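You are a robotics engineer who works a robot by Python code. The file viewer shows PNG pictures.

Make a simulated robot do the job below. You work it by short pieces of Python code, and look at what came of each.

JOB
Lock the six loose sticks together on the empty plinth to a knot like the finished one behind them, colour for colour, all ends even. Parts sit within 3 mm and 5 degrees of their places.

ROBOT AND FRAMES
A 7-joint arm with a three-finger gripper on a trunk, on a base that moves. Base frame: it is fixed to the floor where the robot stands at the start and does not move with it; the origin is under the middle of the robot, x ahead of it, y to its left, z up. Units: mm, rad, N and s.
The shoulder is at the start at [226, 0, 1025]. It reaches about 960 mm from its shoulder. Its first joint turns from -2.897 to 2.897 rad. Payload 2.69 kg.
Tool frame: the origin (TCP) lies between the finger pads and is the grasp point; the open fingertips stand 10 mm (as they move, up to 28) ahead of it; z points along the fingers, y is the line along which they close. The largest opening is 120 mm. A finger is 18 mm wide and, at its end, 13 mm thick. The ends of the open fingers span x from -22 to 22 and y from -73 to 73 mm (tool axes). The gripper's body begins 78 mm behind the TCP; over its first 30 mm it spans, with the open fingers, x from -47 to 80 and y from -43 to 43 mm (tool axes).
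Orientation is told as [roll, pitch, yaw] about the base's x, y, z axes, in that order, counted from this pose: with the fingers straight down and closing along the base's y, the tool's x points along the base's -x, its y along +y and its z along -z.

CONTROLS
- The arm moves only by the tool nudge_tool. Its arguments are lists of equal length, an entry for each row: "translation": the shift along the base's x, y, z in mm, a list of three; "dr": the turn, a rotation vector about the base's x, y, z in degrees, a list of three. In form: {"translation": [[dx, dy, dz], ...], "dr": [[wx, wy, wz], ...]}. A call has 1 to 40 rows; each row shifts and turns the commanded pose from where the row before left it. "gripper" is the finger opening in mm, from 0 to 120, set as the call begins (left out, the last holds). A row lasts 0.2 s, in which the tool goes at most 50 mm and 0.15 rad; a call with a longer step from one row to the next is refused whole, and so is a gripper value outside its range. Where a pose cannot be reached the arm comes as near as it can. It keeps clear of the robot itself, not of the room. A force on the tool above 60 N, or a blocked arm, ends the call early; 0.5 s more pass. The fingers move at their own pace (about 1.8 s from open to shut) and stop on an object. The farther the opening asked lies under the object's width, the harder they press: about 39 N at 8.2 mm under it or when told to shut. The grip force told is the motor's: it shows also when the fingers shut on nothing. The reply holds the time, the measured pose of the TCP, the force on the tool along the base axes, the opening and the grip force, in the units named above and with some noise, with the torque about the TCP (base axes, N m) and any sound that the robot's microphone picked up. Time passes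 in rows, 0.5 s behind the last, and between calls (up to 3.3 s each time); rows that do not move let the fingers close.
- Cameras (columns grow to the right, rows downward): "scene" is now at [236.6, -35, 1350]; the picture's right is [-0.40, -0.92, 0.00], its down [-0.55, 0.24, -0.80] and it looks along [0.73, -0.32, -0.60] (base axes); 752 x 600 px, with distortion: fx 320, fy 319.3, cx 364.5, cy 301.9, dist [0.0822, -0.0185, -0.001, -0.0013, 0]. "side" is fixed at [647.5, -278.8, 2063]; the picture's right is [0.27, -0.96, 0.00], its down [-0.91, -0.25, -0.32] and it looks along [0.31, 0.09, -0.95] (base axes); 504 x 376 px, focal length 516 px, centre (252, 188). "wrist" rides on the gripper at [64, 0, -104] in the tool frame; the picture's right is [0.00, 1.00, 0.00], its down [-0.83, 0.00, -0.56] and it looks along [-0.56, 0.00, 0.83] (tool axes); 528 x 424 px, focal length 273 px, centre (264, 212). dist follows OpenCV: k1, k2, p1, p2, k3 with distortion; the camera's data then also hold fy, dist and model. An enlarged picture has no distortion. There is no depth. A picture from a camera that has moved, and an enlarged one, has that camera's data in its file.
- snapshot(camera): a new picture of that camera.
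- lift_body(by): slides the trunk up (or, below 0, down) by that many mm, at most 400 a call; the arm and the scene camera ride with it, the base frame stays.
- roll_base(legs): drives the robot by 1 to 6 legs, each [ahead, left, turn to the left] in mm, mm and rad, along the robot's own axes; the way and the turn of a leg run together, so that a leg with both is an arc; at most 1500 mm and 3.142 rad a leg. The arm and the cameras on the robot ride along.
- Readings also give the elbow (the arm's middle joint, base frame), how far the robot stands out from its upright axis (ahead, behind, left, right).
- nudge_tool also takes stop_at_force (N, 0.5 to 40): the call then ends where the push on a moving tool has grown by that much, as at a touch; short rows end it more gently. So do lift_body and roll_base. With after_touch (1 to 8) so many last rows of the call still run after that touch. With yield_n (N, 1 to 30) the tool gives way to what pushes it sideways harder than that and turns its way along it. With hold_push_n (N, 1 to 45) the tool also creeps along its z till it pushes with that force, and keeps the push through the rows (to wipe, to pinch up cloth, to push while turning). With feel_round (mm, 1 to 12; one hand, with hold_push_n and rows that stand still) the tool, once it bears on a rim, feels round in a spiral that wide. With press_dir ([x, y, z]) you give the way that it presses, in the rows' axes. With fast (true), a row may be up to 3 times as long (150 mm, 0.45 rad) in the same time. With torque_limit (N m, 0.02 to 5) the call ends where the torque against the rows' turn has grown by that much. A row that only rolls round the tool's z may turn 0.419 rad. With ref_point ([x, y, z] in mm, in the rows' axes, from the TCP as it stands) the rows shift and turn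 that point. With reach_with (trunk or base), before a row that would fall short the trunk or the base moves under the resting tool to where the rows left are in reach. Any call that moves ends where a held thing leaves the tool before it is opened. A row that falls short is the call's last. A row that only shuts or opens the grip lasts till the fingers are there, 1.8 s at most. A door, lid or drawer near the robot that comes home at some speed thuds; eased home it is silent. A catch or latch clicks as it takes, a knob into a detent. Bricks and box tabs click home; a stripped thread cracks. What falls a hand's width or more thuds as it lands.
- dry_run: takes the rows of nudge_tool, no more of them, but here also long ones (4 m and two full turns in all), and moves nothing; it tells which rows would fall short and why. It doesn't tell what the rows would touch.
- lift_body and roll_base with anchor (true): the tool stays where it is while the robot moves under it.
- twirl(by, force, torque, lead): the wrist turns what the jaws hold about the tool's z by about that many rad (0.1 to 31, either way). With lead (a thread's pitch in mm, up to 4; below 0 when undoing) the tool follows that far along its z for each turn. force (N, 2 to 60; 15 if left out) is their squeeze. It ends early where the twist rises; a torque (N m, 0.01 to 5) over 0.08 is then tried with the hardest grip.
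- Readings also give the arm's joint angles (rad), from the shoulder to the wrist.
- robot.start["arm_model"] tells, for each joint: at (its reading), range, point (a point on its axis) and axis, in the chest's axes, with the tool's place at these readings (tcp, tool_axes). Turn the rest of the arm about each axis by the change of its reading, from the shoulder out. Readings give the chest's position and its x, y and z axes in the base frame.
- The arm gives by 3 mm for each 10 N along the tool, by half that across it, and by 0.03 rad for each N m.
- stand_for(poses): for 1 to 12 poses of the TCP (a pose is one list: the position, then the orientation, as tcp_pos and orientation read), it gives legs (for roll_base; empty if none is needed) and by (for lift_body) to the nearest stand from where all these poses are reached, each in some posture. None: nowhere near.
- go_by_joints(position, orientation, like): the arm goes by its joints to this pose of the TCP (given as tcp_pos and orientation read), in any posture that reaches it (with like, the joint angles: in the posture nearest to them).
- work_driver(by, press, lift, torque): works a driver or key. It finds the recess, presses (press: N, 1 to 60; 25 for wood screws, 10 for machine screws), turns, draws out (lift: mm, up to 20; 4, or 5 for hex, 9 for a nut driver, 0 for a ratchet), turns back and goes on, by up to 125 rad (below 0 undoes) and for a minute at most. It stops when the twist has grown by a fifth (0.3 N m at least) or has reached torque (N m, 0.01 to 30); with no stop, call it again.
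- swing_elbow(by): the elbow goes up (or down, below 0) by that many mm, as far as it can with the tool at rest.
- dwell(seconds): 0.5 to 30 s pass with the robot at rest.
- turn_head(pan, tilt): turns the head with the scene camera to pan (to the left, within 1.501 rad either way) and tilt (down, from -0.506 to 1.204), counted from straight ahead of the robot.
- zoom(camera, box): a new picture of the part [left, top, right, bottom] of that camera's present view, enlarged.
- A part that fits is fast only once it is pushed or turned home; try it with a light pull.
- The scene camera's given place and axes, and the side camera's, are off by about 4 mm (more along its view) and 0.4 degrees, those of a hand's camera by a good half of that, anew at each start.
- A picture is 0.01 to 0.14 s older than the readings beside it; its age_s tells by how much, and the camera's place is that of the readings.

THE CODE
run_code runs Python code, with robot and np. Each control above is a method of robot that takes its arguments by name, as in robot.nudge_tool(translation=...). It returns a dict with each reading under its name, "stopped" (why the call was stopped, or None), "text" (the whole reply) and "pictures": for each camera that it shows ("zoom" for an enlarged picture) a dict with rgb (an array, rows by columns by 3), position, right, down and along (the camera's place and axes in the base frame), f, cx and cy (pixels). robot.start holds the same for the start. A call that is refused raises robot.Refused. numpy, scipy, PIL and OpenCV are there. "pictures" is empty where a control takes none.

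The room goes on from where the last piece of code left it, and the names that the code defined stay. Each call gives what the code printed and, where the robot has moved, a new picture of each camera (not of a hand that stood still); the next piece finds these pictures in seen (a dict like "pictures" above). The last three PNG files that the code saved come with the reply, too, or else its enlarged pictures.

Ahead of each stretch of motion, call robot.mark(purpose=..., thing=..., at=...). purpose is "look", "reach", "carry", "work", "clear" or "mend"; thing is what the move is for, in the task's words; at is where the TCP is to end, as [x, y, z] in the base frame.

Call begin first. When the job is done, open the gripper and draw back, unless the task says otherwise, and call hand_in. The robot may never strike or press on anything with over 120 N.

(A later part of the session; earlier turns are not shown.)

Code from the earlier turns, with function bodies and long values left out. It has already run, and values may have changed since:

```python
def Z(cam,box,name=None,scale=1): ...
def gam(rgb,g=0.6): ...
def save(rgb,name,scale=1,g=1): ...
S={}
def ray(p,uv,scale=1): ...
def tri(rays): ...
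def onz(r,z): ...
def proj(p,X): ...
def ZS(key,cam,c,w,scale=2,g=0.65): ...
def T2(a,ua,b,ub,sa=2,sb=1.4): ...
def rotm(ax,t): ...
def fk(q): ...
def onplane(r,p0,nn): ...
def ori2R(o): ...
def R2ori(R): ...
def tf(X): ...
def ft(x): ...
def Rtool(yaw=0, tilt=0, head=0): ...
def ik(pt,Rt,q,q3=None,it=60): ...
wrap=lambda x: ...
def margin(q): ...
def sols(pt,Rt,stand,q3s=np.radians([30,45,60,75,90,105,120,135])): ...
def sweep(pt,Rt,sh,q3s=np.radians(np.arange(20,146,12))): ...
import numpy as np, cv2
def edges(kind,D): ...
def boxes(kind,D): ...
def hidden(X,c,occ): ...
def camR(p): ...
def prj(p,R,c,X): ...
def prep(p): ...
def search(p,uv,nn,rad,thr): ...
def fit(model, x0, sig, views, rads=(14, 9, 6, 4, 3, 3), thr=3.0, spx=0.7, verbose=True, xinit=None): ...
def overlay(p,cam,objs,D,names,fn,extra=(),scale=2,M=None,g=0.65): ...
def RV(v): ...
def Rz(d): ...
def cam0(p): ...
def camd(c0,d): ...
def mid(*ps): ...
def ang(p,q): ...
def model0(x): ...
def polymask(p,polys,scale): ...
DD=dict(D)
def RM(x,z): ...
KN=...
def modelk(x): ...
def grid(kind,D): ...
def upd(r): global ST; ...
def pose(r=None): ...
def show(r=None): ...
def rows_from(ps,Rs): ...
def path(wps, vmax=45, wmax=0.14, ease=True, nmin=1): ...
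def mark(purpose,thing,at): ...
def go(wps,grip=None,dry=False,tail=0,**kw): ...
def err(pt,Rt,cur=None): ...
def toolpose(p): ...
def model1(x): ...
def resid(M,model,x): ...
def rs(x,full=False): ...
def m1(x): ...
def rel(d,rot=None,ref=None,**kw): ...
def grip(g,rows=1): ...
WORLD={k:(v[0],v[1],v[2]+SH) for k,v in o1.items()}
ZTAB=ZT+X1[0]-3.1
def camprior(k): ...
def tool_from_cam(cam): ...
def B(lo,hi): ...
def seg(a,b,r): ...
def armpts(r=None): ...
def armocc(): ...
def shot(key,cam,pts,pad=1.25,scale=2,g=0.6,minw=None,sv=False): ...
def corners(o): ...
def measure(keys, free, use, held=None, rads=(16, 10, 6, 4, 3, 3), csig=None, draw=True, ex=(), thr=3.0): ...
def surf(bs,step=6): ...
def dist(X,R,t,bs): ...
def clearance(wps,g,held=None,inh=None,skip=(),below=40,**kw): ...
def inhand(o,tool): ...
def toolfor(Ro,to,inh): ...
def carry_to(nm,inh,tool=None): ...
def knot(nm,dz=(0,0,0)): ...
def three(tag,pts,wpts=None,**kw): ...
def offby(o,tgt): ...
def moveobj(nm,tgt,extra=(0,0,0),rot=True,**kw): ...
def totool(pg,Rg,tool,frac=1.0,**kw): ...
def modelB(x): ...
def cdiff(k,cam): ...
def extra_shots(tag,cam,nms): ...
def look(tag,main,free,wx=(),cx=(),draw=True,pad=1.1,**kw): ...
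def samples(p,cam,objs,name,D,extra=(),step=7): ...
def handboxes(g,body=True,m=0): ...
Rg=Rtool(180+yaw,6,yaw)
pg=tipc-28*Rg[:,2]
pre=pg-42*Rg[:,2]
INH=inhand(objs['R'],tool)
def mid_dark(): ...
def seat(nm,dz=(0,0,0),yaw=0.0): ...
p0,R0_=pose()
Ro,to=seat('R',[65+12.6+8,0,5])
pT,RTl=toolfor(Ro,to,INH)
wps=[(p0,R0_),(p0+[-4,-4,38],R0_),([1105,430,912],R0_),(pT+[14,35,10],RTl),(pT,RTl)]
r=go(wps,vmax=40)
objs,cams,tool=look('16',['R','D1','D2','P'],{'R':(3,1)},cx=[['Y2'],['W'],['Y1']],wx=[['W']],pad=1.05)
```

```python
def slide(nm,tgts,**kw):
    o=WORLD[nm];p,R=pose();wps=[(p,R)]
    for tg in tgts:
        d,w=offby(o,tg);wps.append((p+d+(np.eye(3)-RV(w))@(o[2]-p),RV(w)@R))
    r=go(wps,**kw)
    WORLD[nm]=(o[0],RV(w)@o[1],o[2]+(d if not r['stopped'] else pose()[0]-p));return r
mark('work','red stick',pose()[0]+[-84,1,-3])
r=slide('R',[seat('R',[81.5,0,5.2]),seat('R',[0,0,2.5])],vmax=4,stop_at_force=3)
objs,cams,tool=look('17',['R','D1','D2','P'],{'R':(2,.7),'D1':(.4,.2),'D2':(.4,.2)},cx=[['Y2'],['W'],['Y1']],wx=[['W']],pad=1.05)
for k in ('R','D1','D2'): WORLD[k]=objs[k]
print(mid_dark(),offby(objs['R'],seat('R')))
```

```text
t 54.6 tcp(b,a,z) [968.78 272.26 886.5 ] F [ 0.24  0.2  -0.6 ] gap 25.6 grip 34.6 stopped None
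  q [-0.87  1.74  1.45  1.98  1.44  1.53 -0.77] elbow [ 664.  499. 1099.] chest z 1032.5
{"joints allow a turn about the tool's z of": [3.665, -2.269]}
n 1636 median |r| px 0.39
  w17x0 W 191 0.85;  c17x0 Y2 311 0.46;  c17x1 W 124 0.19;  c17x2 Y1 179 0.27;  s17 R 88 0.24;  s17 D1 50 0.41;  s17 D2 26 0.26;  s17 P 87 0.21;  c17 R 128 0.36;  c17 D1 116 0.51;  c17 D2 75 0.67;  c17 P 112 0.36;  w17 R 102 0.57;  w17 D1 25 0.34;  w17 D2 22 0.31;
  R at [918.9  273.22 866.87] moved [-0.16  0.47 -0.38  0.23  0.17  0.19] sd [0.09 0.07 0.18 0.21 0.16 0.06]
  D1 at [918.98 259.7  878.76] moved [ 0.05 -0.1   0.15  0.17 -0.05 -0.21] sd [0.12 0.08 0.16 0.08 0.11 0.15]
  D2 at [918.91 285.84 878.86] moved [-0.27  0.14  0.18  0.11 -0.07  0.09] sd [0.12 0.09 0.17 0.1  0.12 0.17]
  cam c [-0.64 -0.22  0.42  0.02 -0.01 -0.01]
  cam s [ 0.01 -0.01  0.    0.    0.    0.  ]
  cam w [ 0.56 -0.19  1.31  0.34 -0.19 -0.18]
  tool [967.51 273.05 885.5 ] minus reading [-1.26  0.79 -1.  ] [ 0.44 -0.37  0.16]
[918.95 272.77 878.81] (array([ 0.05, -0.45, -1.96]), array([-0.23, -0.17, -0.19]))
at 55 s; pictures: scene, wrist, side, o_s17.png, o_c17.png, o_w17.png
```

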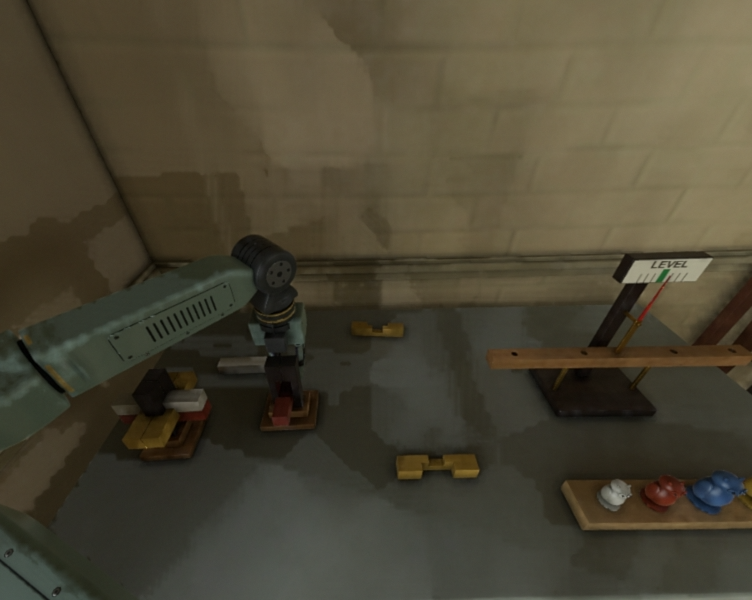

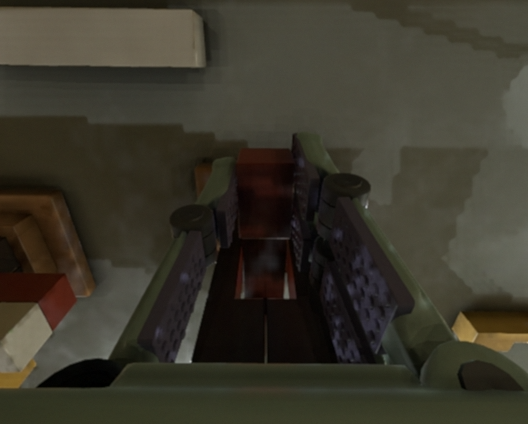

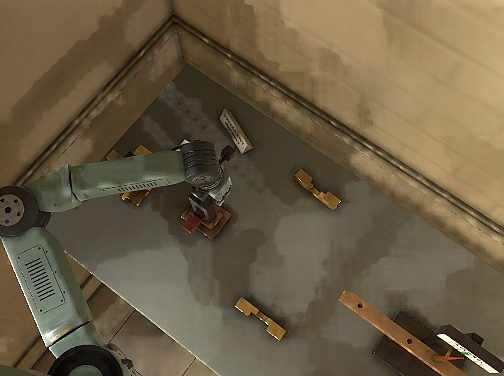

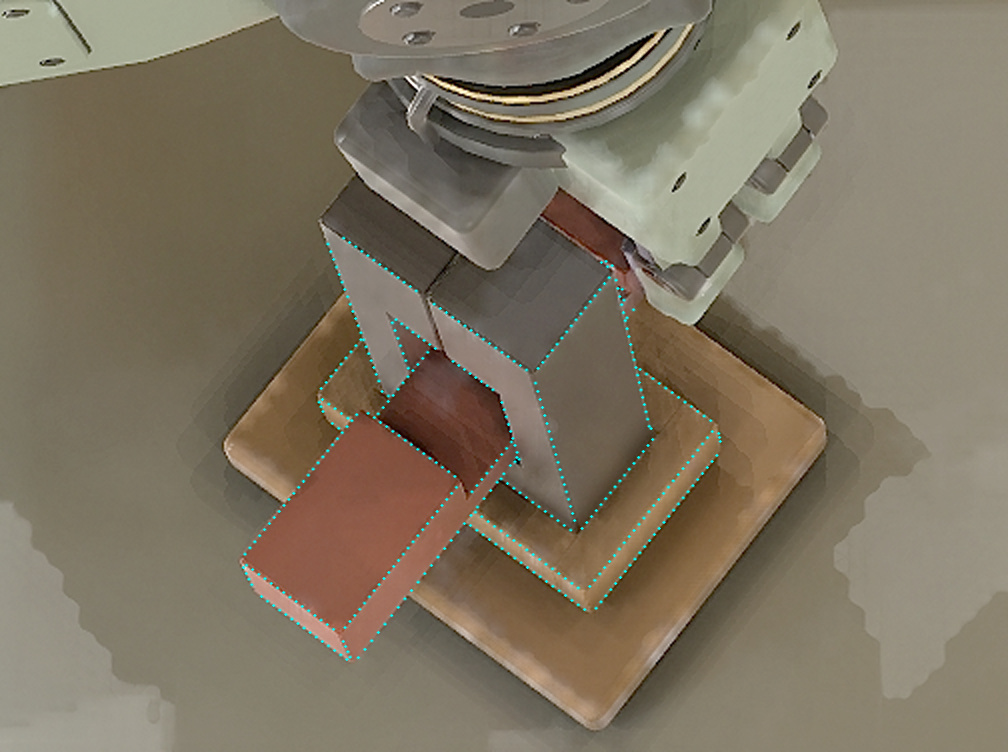

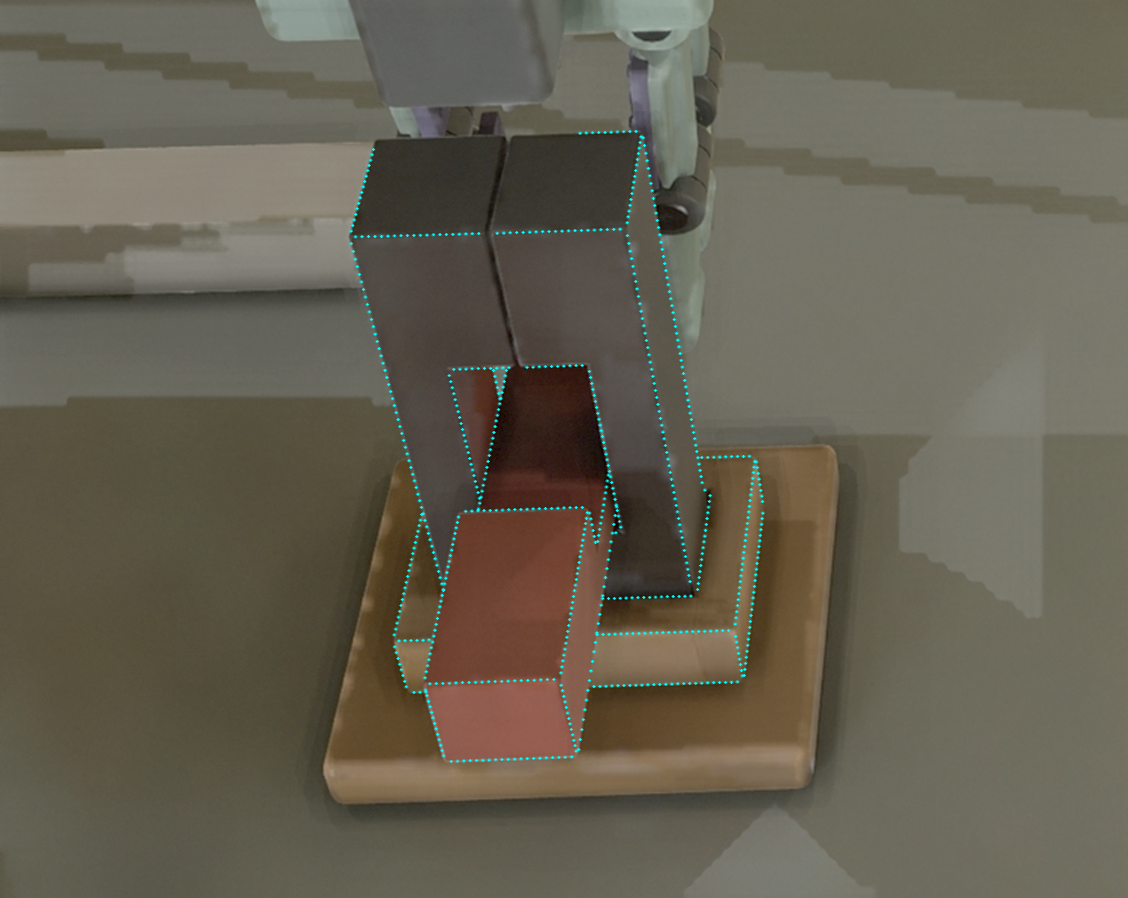

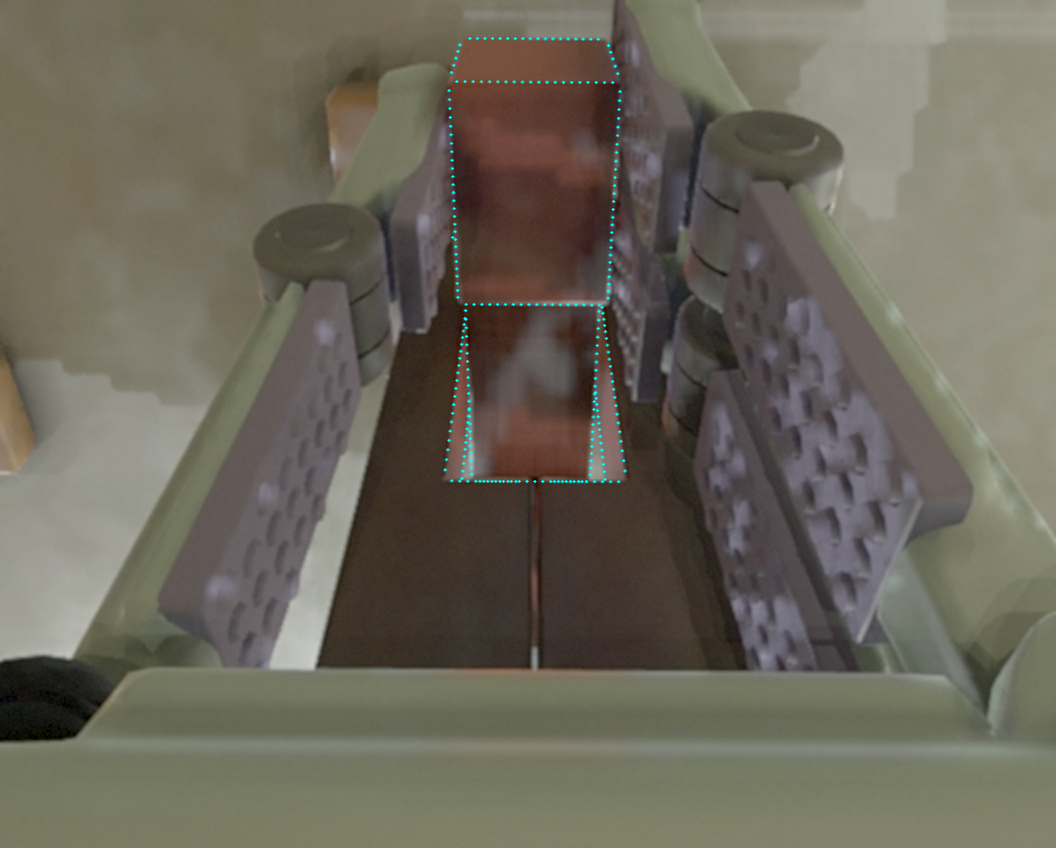

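```python
mark('carry','red stick',pose()[0]+[0,-0.5,-2.2])
r=moveobj('R',seat('R',[0,-0.05,-0.3]),vmax=1.0,nmin=3,stop_at_force=4,tail=2)
objs,cams,tool=look('18',['R','D1','D2','P'],{'R':(1,.5),'D1':(.4,.2),'D2':(.4,.2)},cx=[['Y2'],['W'],['Y1']],wx=[['W']],pad=1.05,draw=False)
for k in ('R','D1','D2'): WORLD[k]=objs[k]
print(mid_dark(),offby(objs['R'],seat('R')));save(S['c18']['rgb'],'c18',1.4,0.6)
```

```text
correct [ 0.05 -0.5  -2.26] [-0.23 -0.17 -0.19]
t 55.9 tcp(b,a,z) [968.55 272.28 884.7 ] F [0.4  0.37 0.3 ] gap 25.6 grip 34.6 stopped None
  q [-0.86  1.74  1.45  1.99  1.44  1.53 -0.77] elbow [ 663.  499. 1098.] chest z 1032.5
{'mean force': [0.03, -0.19, -0.56], "joints allow a turn about the tool's z of": [3.665, -2.269]}
n 1617 median |r| px 0.37
  w18x0 W 190 0.80;  c18x0 Y2 310 0.45;  c18x1 W 125 0.22;  c18x2 Y1 179 0.27;  s18 R 86 0.26;  s18 D1 48 0.30;  s18 D2 24 0.28;  s18 P 88 0.18;  c18 R 123 0.38;  c18 D1 113 0.42;  c18 D2 80 0.54;  c18 P 112 0.33;  w18 R 93 0.53;  w18 D1 21 0.41;  w18 D2 25 0.27;
  R at [918.78 272.16 865.88] moved [-0.17 -0.55  1.27  0.27  0.33  0.16] sd [0.09 0.07 0.18 0.2  0.15 0.06]
  D1 at [919.   259.64 878.72] moved [ 0.03 -0.06 -0.05 -0.02 -0.07 -0.11] sd [0.13 0.08 0.16 0.08 0.12 0.15]
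  D2 at [918.89 285.76 878.94] moved [-0.02 -0.08  0.08  0.03  0.02  0.07] sd [0.12 0.09 0.18 0.1  0.12 0.16]
  cam c [-0.6  -0.29  0.29  0.02 -0.01 -0.01]
  cam s [ 0.01 -0.01  0.    0.    0.    0.  ]
  cam w [-0.27 -0.87  1.57  0.46 -0.34 -0.01]
  tool [967.4  271.99 884.35] minus reading [-1.15 -0.3  -0.35] [ 0.51 -0.37  0.04]
[918.95 272.7  878.83] (array([ 0.17,  0.53, -0.96]), array([-0.27, -0.33, -0.16]))
at 56 s; pictures: scene, wrist, side, c18.png
```

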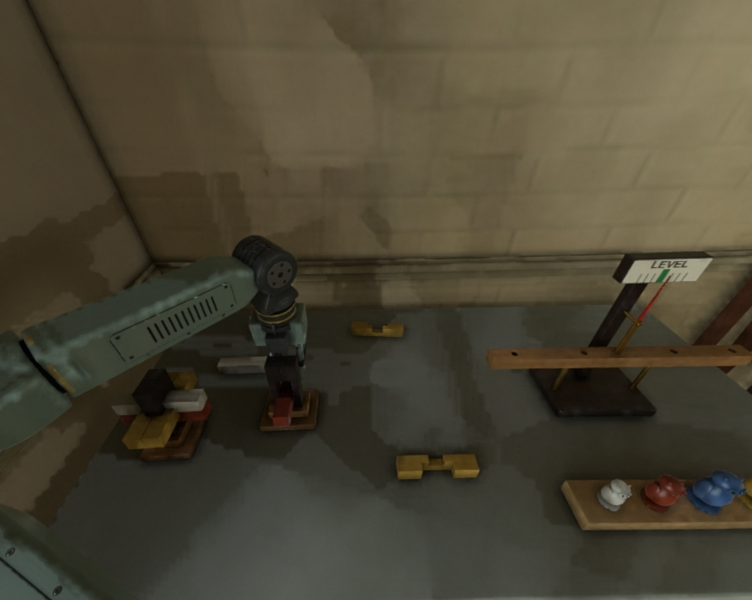

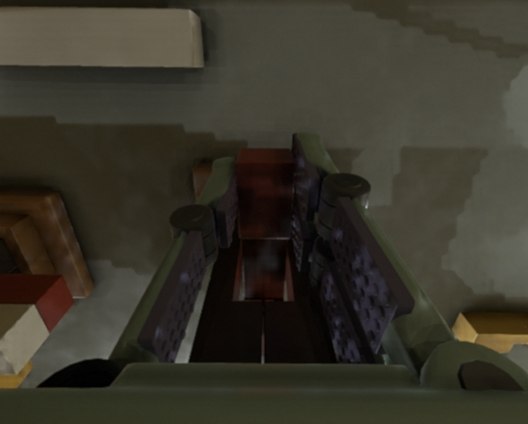

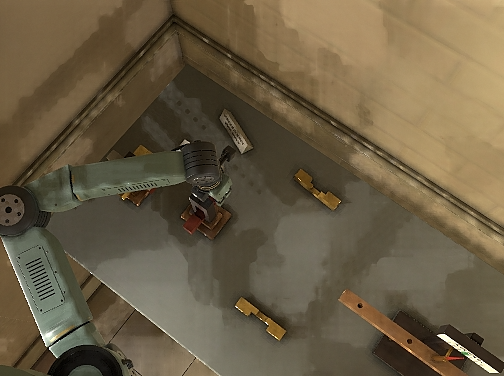

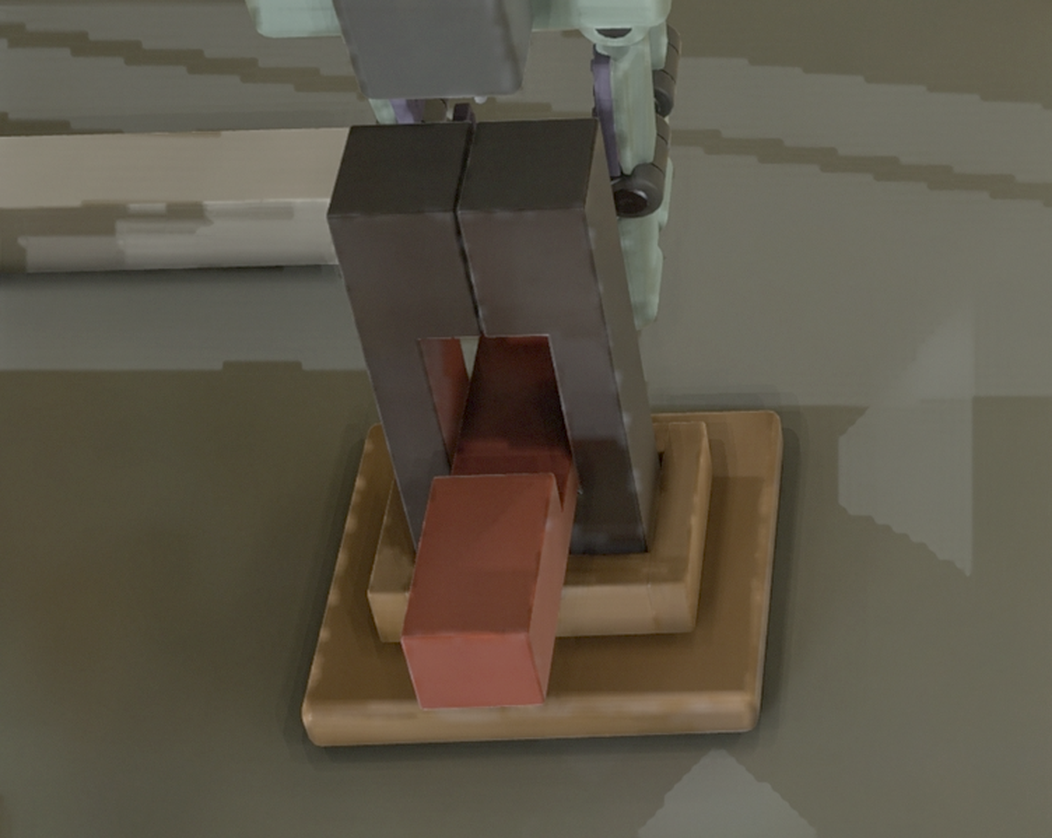

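```python
r=rel([0.1,0.3,-1.2],vmax=0.7,nmin=2,tail=3)
objs,cams,tool=look('19',['R','D1','D2','P'],{'R':(1,.5),'D1':(.4,.2),'D2':(.4,.2)},cx=[['Y2'],['W'],['Y1']],wx=[['W']],pad=1.05,draw=False)
for k in ('R','D1','D2'): WORLD[k]=objs[k]
print(mid_dark(),offby(objs['R'],seat('R')))
kind,Ro,to=WORLD['Y2'];yaw=np.degrees(np.arctan2(Ro[1,0],Ro[0,0]));print(yaw,Ro)
Rg=Rtool(yaw,3,yaw);tipc=to-Ro[:,0]*52;tipc[2]=ZTAB+22.5*np.sin(np.radians(3))+4
pg=tipc-28*Rg[:,2];pre=pg-42*Rg[:,2];print(pg,pre,Rg)
p0,R0_=pose()
wps=[(p0,R0_),(p0+[14,-2,34],R0_),([985,185,940],Rtool(165,4)),([880,50,925],Rtool(120,2,60)),(pre,Rg)]
clearance(wps+[(pg,Rg)],46,below=60);t=go(wps,dry=True);save(S['c19']['rgb'],'c19',1.0,0.6)
```

```text
t 57.0 tcp(b,a,z) [969.57 271.6  885.1 ] F [ 0.72 -0.47  2.5 ] gap 25.6 grip 34.5 stopped None
  q [-0.86  1.74  1.45  1.98  1.44  1.53 -0.77] elbow [ 663.  499. 1098.] chest z 1032.6
{'mean force': [-0.01, -0.02, 2.37], "joints allow a turn about the tool's z of": [3.665, -2.269]}
n 1619 median |r| px 0.39
  w19x0 W 186 0.86;  c19x0 Y2 310 0.45;  c19x1 W 124 0.21;  c19x2 Y1 179 0.30;  s19 R 88 0.21;  s19 D1 48 0.22;  s19 D2 25 0.24;  s19 P 89 0.19;  c19 R 122 0.45;  c19 D1 110 0.50;  c19 D2 79 0.77;  c19 P 114 0.32;  w19 R 96 0.73;  w19 D1 23 0.34;  w19 D2 26 0.26;
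  R at [918.83 272.18 865.53] moved [ 0.06  0.02 -0.35 -0.04  0.01 -0.09] sd [0.09 0.07 0.18 0.2  0.16 0.06]
  D1 at [919.1  259.68 878.79] moved [ 0.09  0.04  0.08 -0.02 -0.04 -0.01] sd [0.13 0.08 0.16 0.08 0.12 0.15]
  D2 at [918.91 285.72 878.87] moved [ 0.02 -0.04 -0.06 -0.01 -0.02  0.1 ] sd [0.12 0.08 0.17 0.1  0.12 0.16]
  cam c [-0.69 -0.38  0.35  0.01 -0.   -0.01]
  cam s [ 0.01 -0.01  0.    0.    0.    0.  ]
  cam w [-0.34  1.21  1.85  0.59 -0.31 -0.18]
  tool [967.28 272.01 883.5 ] minus reading [-2.29  0.41 -1.6 ] [ 0.46 -0.52  0.09]
[919.01 272.7  878.83] (array([ 0.17,  0.52, -0.6 ]), array([-0.23, -0.33, -0.07]))
89.60750440882164 [[ 0.01 -1.    0.  ]
 [ 1.    0.01  0.  ]
 [ 0.    0.    1.  ]]
[795.47 -39.97 833.1 ] [795.46 -42.17 875.04] [[-0.01 -1.    0.  ]
 [-1.    0.01  0.05]
 [-0.05  0.   -1.  ]]
  clear hand ['D1 9.5@0/52', 'D2 13.7@0/52', 'R 9.6@2/52', 'W 50.8@0/52', 'Y2 10.7@50/52', 'P 25.1@0/52', 'plinthbase 41.4@0/52']
14 rows: every row is in reach
at 57 s; pictures: scene, wrist, side, c19.png
```

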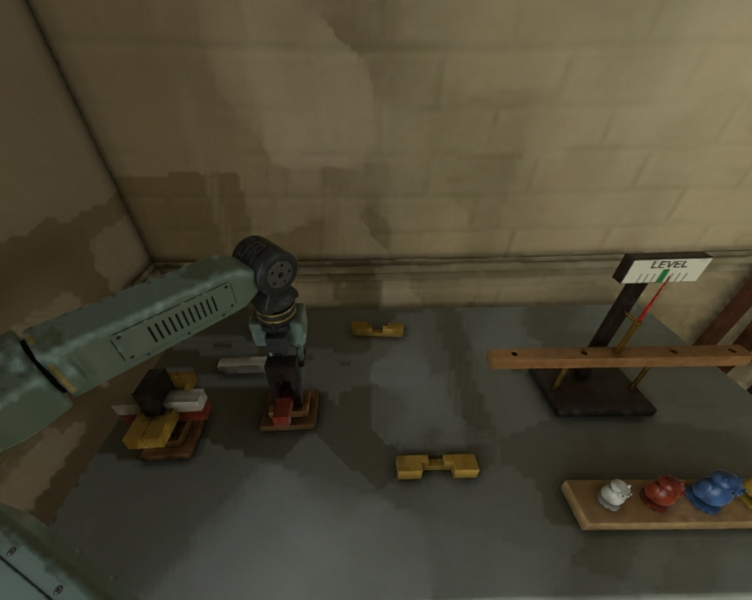

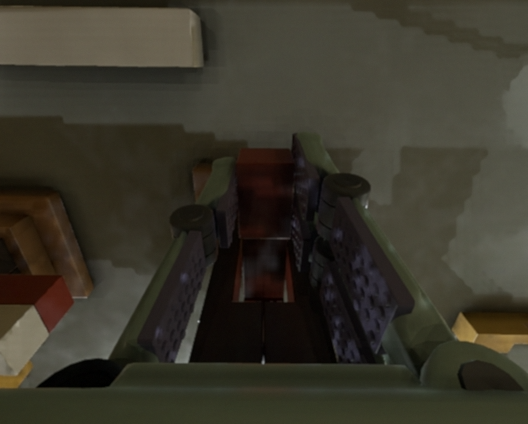

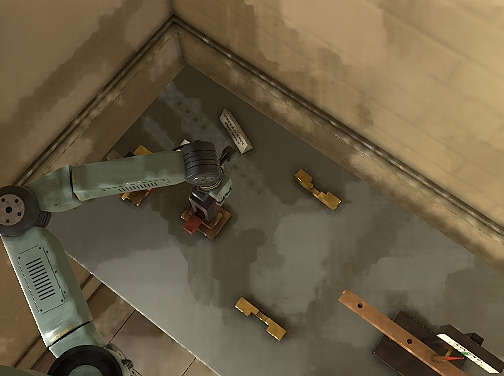

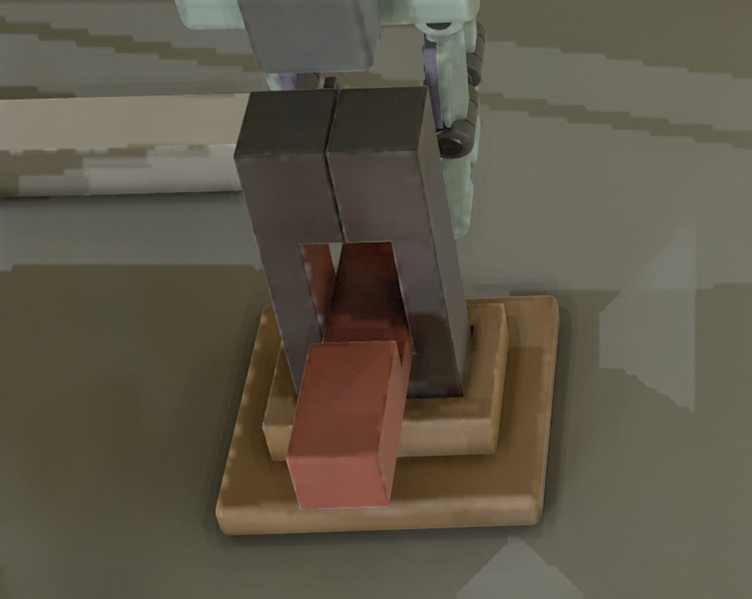

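```python
mark('clear','red stick',p0+[14,-2,34]);grip(46)
mark('reach','near yellow stick',pre)
r=go(wps);err(pre,Rg)
objs,cams,tool=look('20',['Y2'],{'Y2':([.3,.3,.05],[.03,.03,.2])},cx=[['W'],['Y1']],pad=1.3,draw=False)
toolY=tool;WORLD['Y2']=objs['Y2']
_=overlay(S['w20'],cams['w20'],objs,DD,['Y2'],'o_w20',g=0.6)
shot('s20k','side',np.concatenate([corners(WORLD[q]) for q in ['R','D1','D2','P']]),pad=1.1);shot('c20k','scene',np.concatenate([corners(WORLD[q]) for q in ['R','D1','D2','P']]),pad=1.1)
objs,cams,_=measure(['c20x0','c20x1','s20k','c20k'],{'R':(1,.3),'D1':(.3,.1),'D2':(.3,.1)},{'c20x0':['W'],'c20x1':['Y1'],'s20k':['R','D1','D2','P'],'c20k':['R','D1','D2','P']},draw=False)
for k in ('R','D1','D2'): WORLD[k]=objs[k]
print(mid_dark(),offby(objs['R'],seat('R')));_=overlay(S['c20k'],cams['c20k'],objs,DD,['R','D1','D2','P'],'o_c20k',scale=1.5,g=0.6)
```

```text
t 57.8 tcp(b,a,z) [967.83 270.83 883.3 ] F [-0.02 -0.22 -0.9 ] gap 45.6 grip 0.1 stopped None
  q [-0.87  1.74  1.45  1.99  1.44  1.52 -0.76] elbow [ 660.  499. 1099.] chest z 1032.5
t 61.0 tcp(b,a,z) [793.45 -42.26 872.4 ] F [ 0.14  0.48 -0.5 ] gap 45.6 grip 0.0 stopped None
  q [-0.11  1.78  1.42  2.25  1.31  1.6  -0.21] elbow [ 839.  306. 1107.] chest z 1027.1
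{"joints allow a turn about the tool's z of": [3.142, -2.793]}
  off target [-2.01 -0.1  -2.64] [-0.31  0.06 -0.19]
n 443 median |r| px 0.47
  c20 Y2 269 0.49;  w20 Y2 174 0.42;
  Y2 at [795.88  13.42 812.56] moved [ 0.05 -0.08  0.    0.    0.01  0.01] sd [0.29 0.29 0.05 0.03 0.03 0.1 ]
  cam c [-0.6   0.46 -0.    0.1  -0.02 -0.03]
  cam s [0. 0. 0. 0. 0. 0.]
  cam w [ 1.11 -0.1   2.07 -0.29 -0.    0.06]
  tool [793.17 -42.39 872.44] minus reading [-0.27 -0.12  0.04] [ 0.38  0.06 -0.13]
n 195 median |r| px 0.25
  s20k R 60 0.23;  s20k D1 25 0.34;  s20k D2 13 0.10;  s20k P 14 0.39;  c20k D1 24 0.24;  c20k P 59 0.25;
  R at [918.72 272.11 865.69] moved [-0.12 -0.07  0.16  0.02 -0.04  0.01] sd [0.24 0.3  0.93 0.25 0.28 0.23]
  D1 at [919.22 259.59 878.83] moved [ 0.12 -0.08  0.04  0.01  0.02  0.02] sd [0.15 0.1  0.29 0.08 0.09 0.1 ]
  D2 at [918.94 285.87 878.92] moved [ 0.02  0.15  0.05 -0.02  0.    0.  ] sd [0.17 0.19 0.29 0.1  0.1  0.1 ]
  cam c [-0.42 -0.19 -0.28  0.04 -0.02 -0.01]
  cam s [-0.    0.01  0.   -0.   -0.   -0.  ]
[919.08 272.73 878.88] (array([ 0.36,  0.63, -0.71]), array([-0.24, -0.29, -0.08]))
at 61 s; pictures: scene, wrist, side, o_w20.png, o_c20k.png
```

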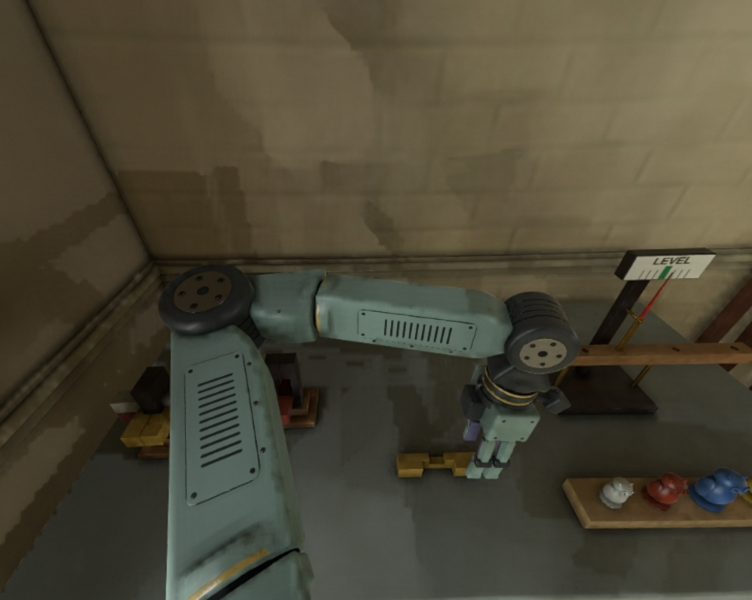

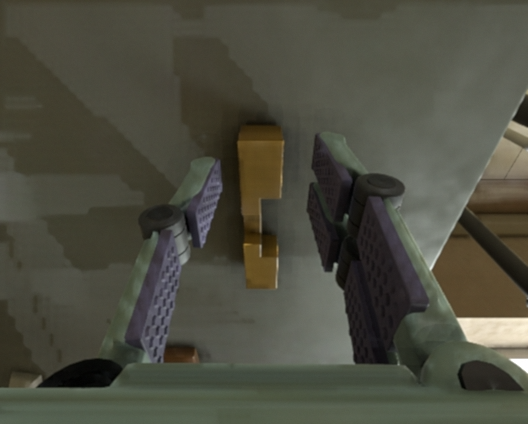

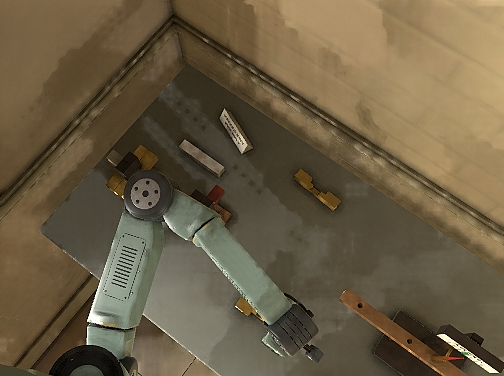

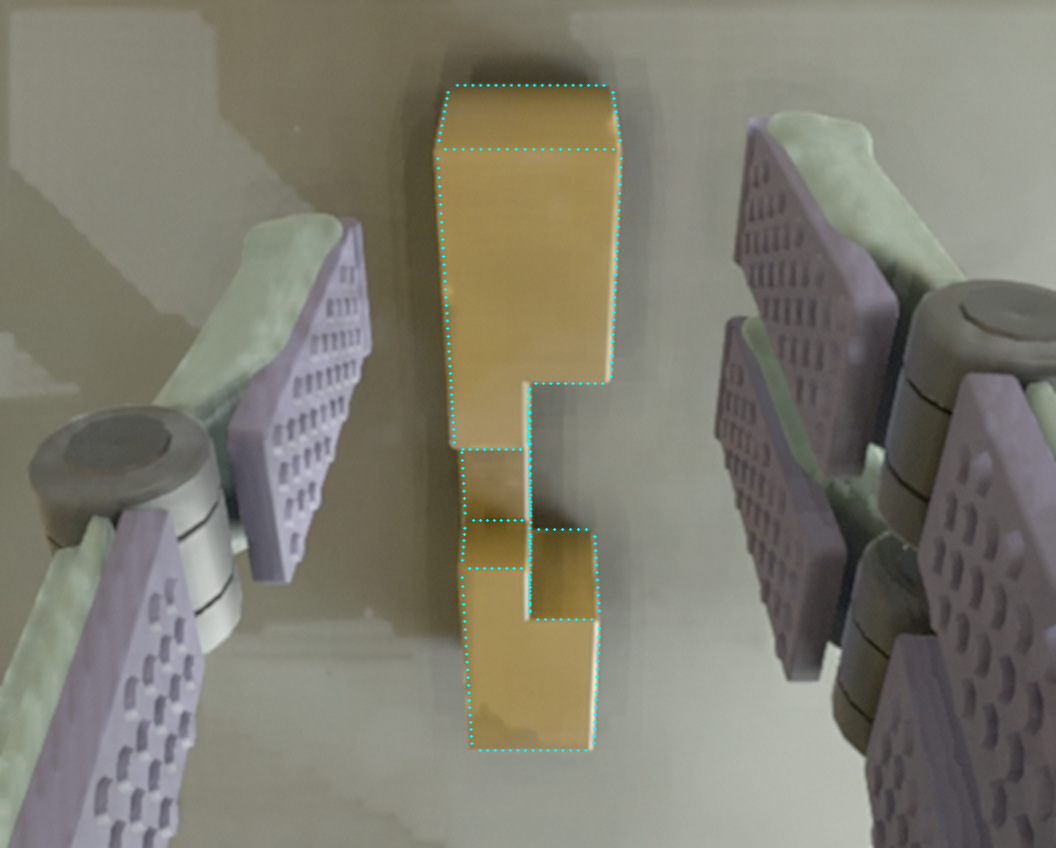

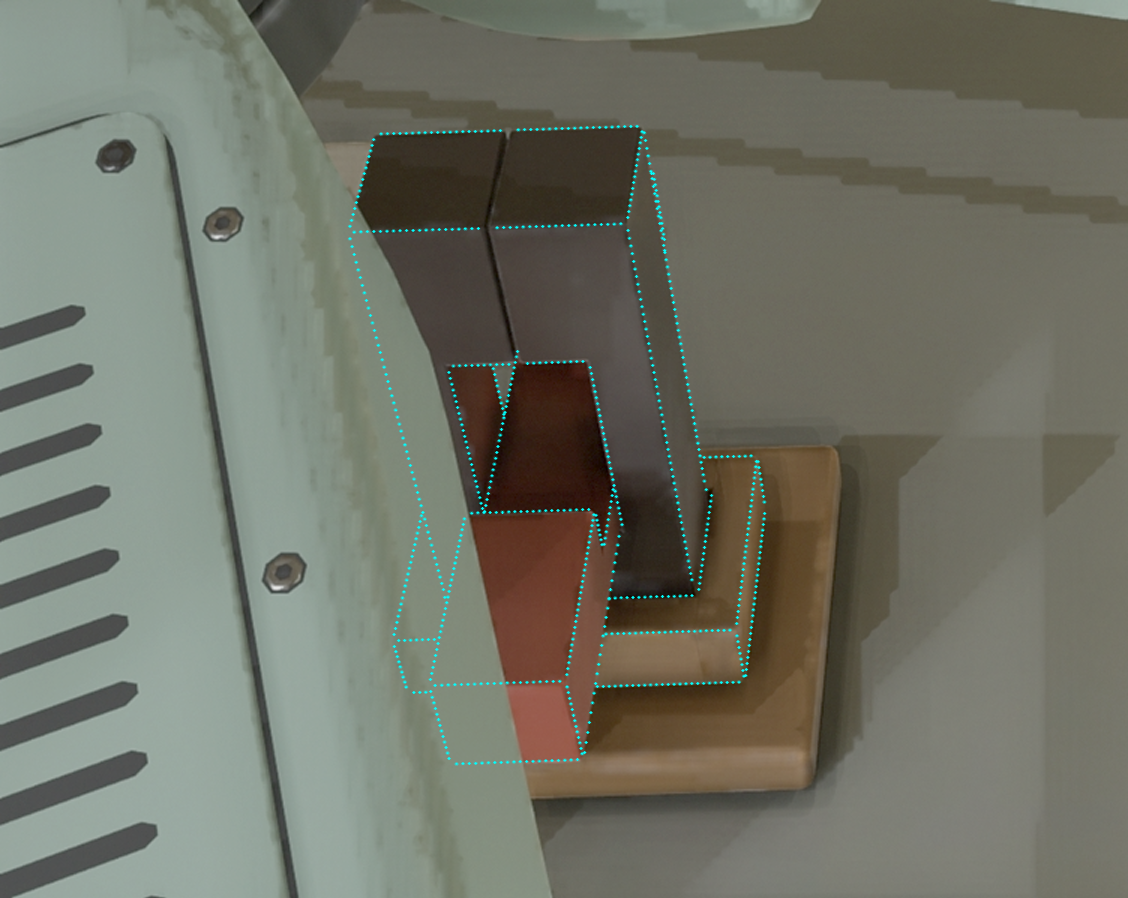

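```python
mark('reach','near yellow stick',pg)
r=totool(pg+[0,0,0],Rg,toolY,0.6,vmax=12,stop_at_force=4)
if not r['stopped']:
    grip(16)
objs,cams,tool=look('21',['Y2'],{'Y2':([1,1,.2],[.2,.3,1])},cx=[['Y1']],pad=1.3,draw=False)
WORLD['Y2']=objs['Y2'];INH=inhand(objs['Y2'],tool);print(INH)
KN['YF']=('yel',Rz(90),[13,0,-1.1]);KN['YN']=('yel',Rz(-90),[-13,0,-1.1]);KN['R']=('notch',np.eye(3),[0,0,-13.4])
Ro,to=seat('YF',[19,0,13+5]);pT,RTl=toolfor(Ro,to,INH);print(pT)
p0,R0_=pose()
wps=[(p0,R0_),(p0+[6,4,36],R0_),([915,55,915],R0_),(pT+[18,-55,8],RTl),(pT,RTl)]
clearance(wps,25,'Y2',INH,below=60);t=go(wps,dry=True,vmax=40)
save(S['w21']['rgb'],'w21',1.5,0.55)
```

```text
step [  2.3    2.42 -39.34] [-0.05 -0.07  0.19]
t 63.0 tcp(b,a,z) [795.83 -38.99 834.3 ] F [0.84 0.32 0.4 ] gap 45.6 grip 0.1 stopped None
  q [-0.11  1.72  1.51  2.27  1.4   1.56 -0.21] elbow [ 841.  311. 1083.] chest z 1026.7
{"joints allow a turn about the tool's z of": [3.142, -2.793]}
t 64.0 tcp(b,a,z) [795.74 -39.03 834.3 ] F [ 0.41  0.05 -0.1 ] gap 25.4 grip 34.4 stopped None
  q [-0.11  1.72  1.51  2.27  1.4   1.56 -0.21] elbow [ 841.  311. 1083.] chest z 1026.7
n 382 median |r| px 0.39
  c21 Y2 244 0.45;  w21 Y2 138 0.35;
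  Y2 at [796.07  13.24 812.59] moved [ 0.18 -0.17  0.03  0.05  0.41  0.01] sd [0.75 0.76 0.2  0.12 0.16 0.12]
  cam c [-0.58  0.08  0.2   0.06  0.   -0.03]
  cam s [0. 0. 0. 0. 0. 0.]
  cam w [ 1.3  -2.45  0.65 -0.34  0.16 -0.04]
  tool [795.4  -40.3  833.69] minus reading [-0.34 -1.27 -0.61] [0.42 0.04 0.2 ]
(array([[-1.  , -0.  , -0.05],
       [-0.  ,  1.  , -0.  ],
       [ 0.05, -0.  , -1.  ]]), array([-52.37,  -0.5 ,  23.87]))
[950.6  219.21 916.93]
  clear hand ['D1 4.0@38/38', 'D2 30.9@38/38', 'R 21.7@38/38', 'P 58.1@38/38']
  clear held ['D1 6.8@38/38', 'D2 7.1@38/38', 'R 5.1@38/38', 'P 51.6@38/38']
11 rows: every row is in reach
at 64 s; pictures: scene, wrist, side, w21.png
```

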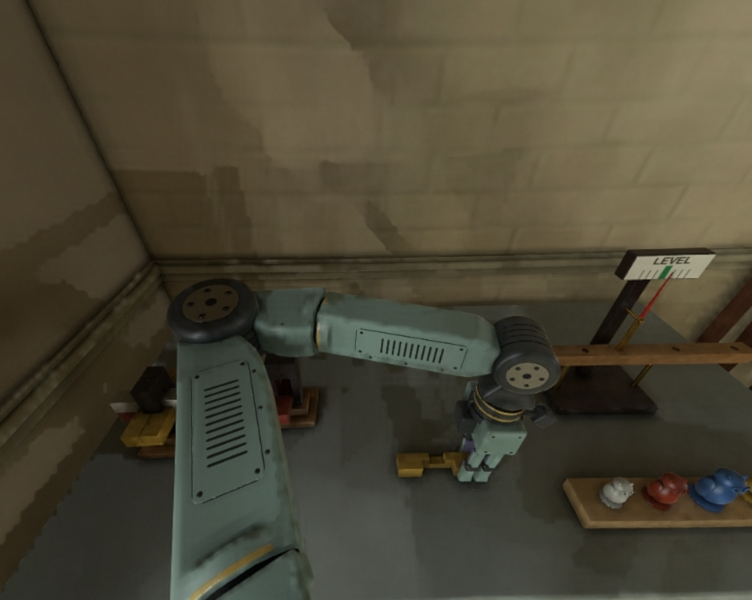

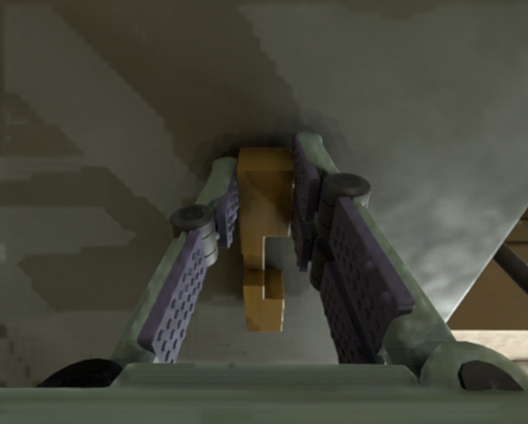

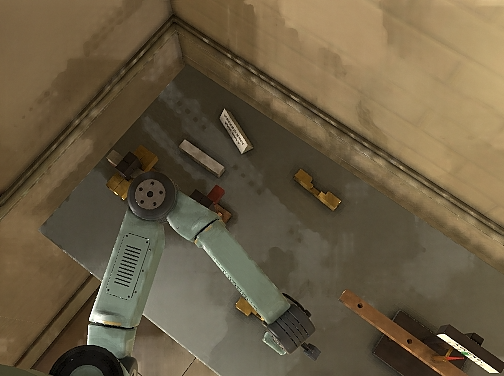

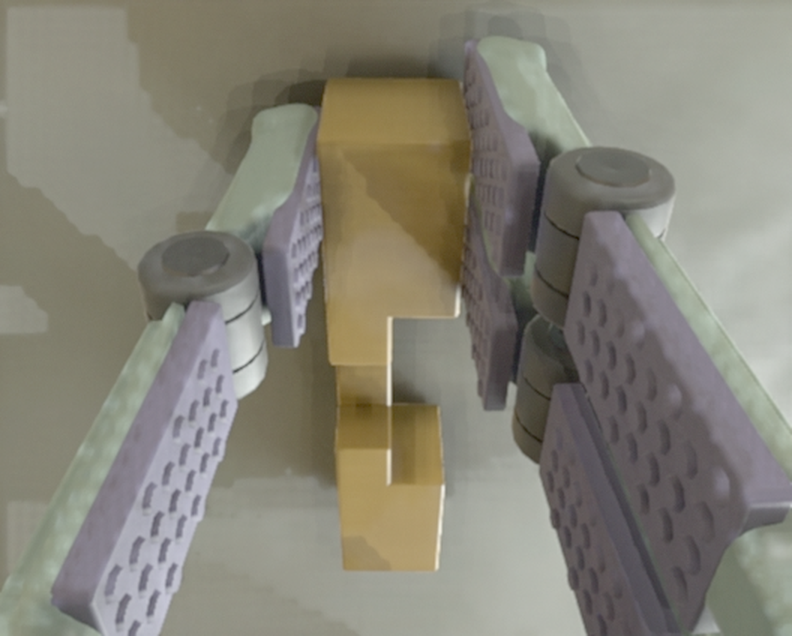

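```python
Ro,to=seat('YF',[19,-2,13+5]);pT,RTl=toolfor(Ro,to,INH)
wps=[(p0,R0_),(p0+[6,4,36],R0_),([915,55,915],R0_),(pT+[18,-55,8],RTl),(pT,RTl)]
mark('carry','near yellow stick',pT)
r=go(wps,vmax=40);err(pT,RTl);carry_to('Y2',INH)
objs,cams,tool=look('22',['Y2','R','D1','D2','P'],{'Y2':(3,1),'R':(.3,.2),'D1':(.2,.1),'D2':(.2,.1)},cx=[['W'],['Y1']],wx=[['W']],pad=1.05)
for k in ('Y2','R','D1','D2'): WORLD[k]=objs[k]
print(mid_dark(),offby(objs['Y2'],seat('YF')),offby(objs['R'],seat('R')),inhand(objs['Y2'],tool)[1])
```

```text
t 66.5 tcp(b,a,z) [950.49 216.93 916.2 ] F [-0.23  0.88  0.  ] gap 25.4 grip 34.1 stopped None
  q [-0.71  1.76  1.36  1.96  1.35  1.73  0.65] elbow [ 705.  468. 1101.] chest z 1024.6
{"joints allow a turn about the tool's z of": [2.269, -3.665]}
  off target [-0.11 -0.28 -0.73] [-0.08  0.2  -0.06]
n 1177 median |r| px 0.30
  c22x0 W 98 0.27;  c22x1 Y1 167 0.31;  s22 R 79 0.20;  s22 D1 16 1.23;  s22 P 64 0.19;  c22 Y2 67 0.24;  c22 R 125 0.39;  c22 D1 121 0.29;  c22 D2 91 0.52;  c22 P 117 0.28;  w22 Y2 155 0.52;  w22 R 17 0.25;  w22 D1 5 0.02;  w22 D2 53 0.14;  w22 P 2 0.27;
  Y2 at [950.23 271.13 896.17] moved [-0.71  0.7   1.19 -0.01 -0.62  0.15] sd [0.11 0.09 0.14 0.15 0.23 0.13]
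  R at [918.7  272.16 865.63] moved [-0.01  0.05 -0.06  0.02 -0.08 -0.22] sd [0.1  0.09 0.16 0.15 0.13 0.09]
  D1 at [919.   259.61 878.81] moved [-0.22  0.02 -0.02 -0.01  0.01 -0.03] sd [0.11 0.08 0.13 0.07 0.09 0.09]
  D2 at [918.91 285.77 878.95] moved [-0.02 -0.1   0.03  0.06  0.04  0.03] sd [0.11 0.08 0.13 0.07 0.08 0.09]
  cam c [-0.73 -0.28  0.73  0.01 -0.01  0.  ]
  cam s [ 0.01 -0.01  0.    0.    0.    0.  ]
  cam w [ 1.27  1.23  2.21 -0.15 -0.17 -0.04]
  tool [950.11 218.   916.58] minus reading [-0.38  1.07  0.38] [ 0.18 -0.38 -0.13]
[918.96 272.69 878.88] (array([-18.28,   1.56, -18.38]), array([ 0.09,  0.42, -0.09])) (array([ 0.25,  0.53, -0.15]), array([-0.27, -0.21,  0.15])) [-51.97   0.1   23.2 ]
at 67 s; pictures: scene, wrist, side, o_s22.png, o_c22.png, o_w22.png
```

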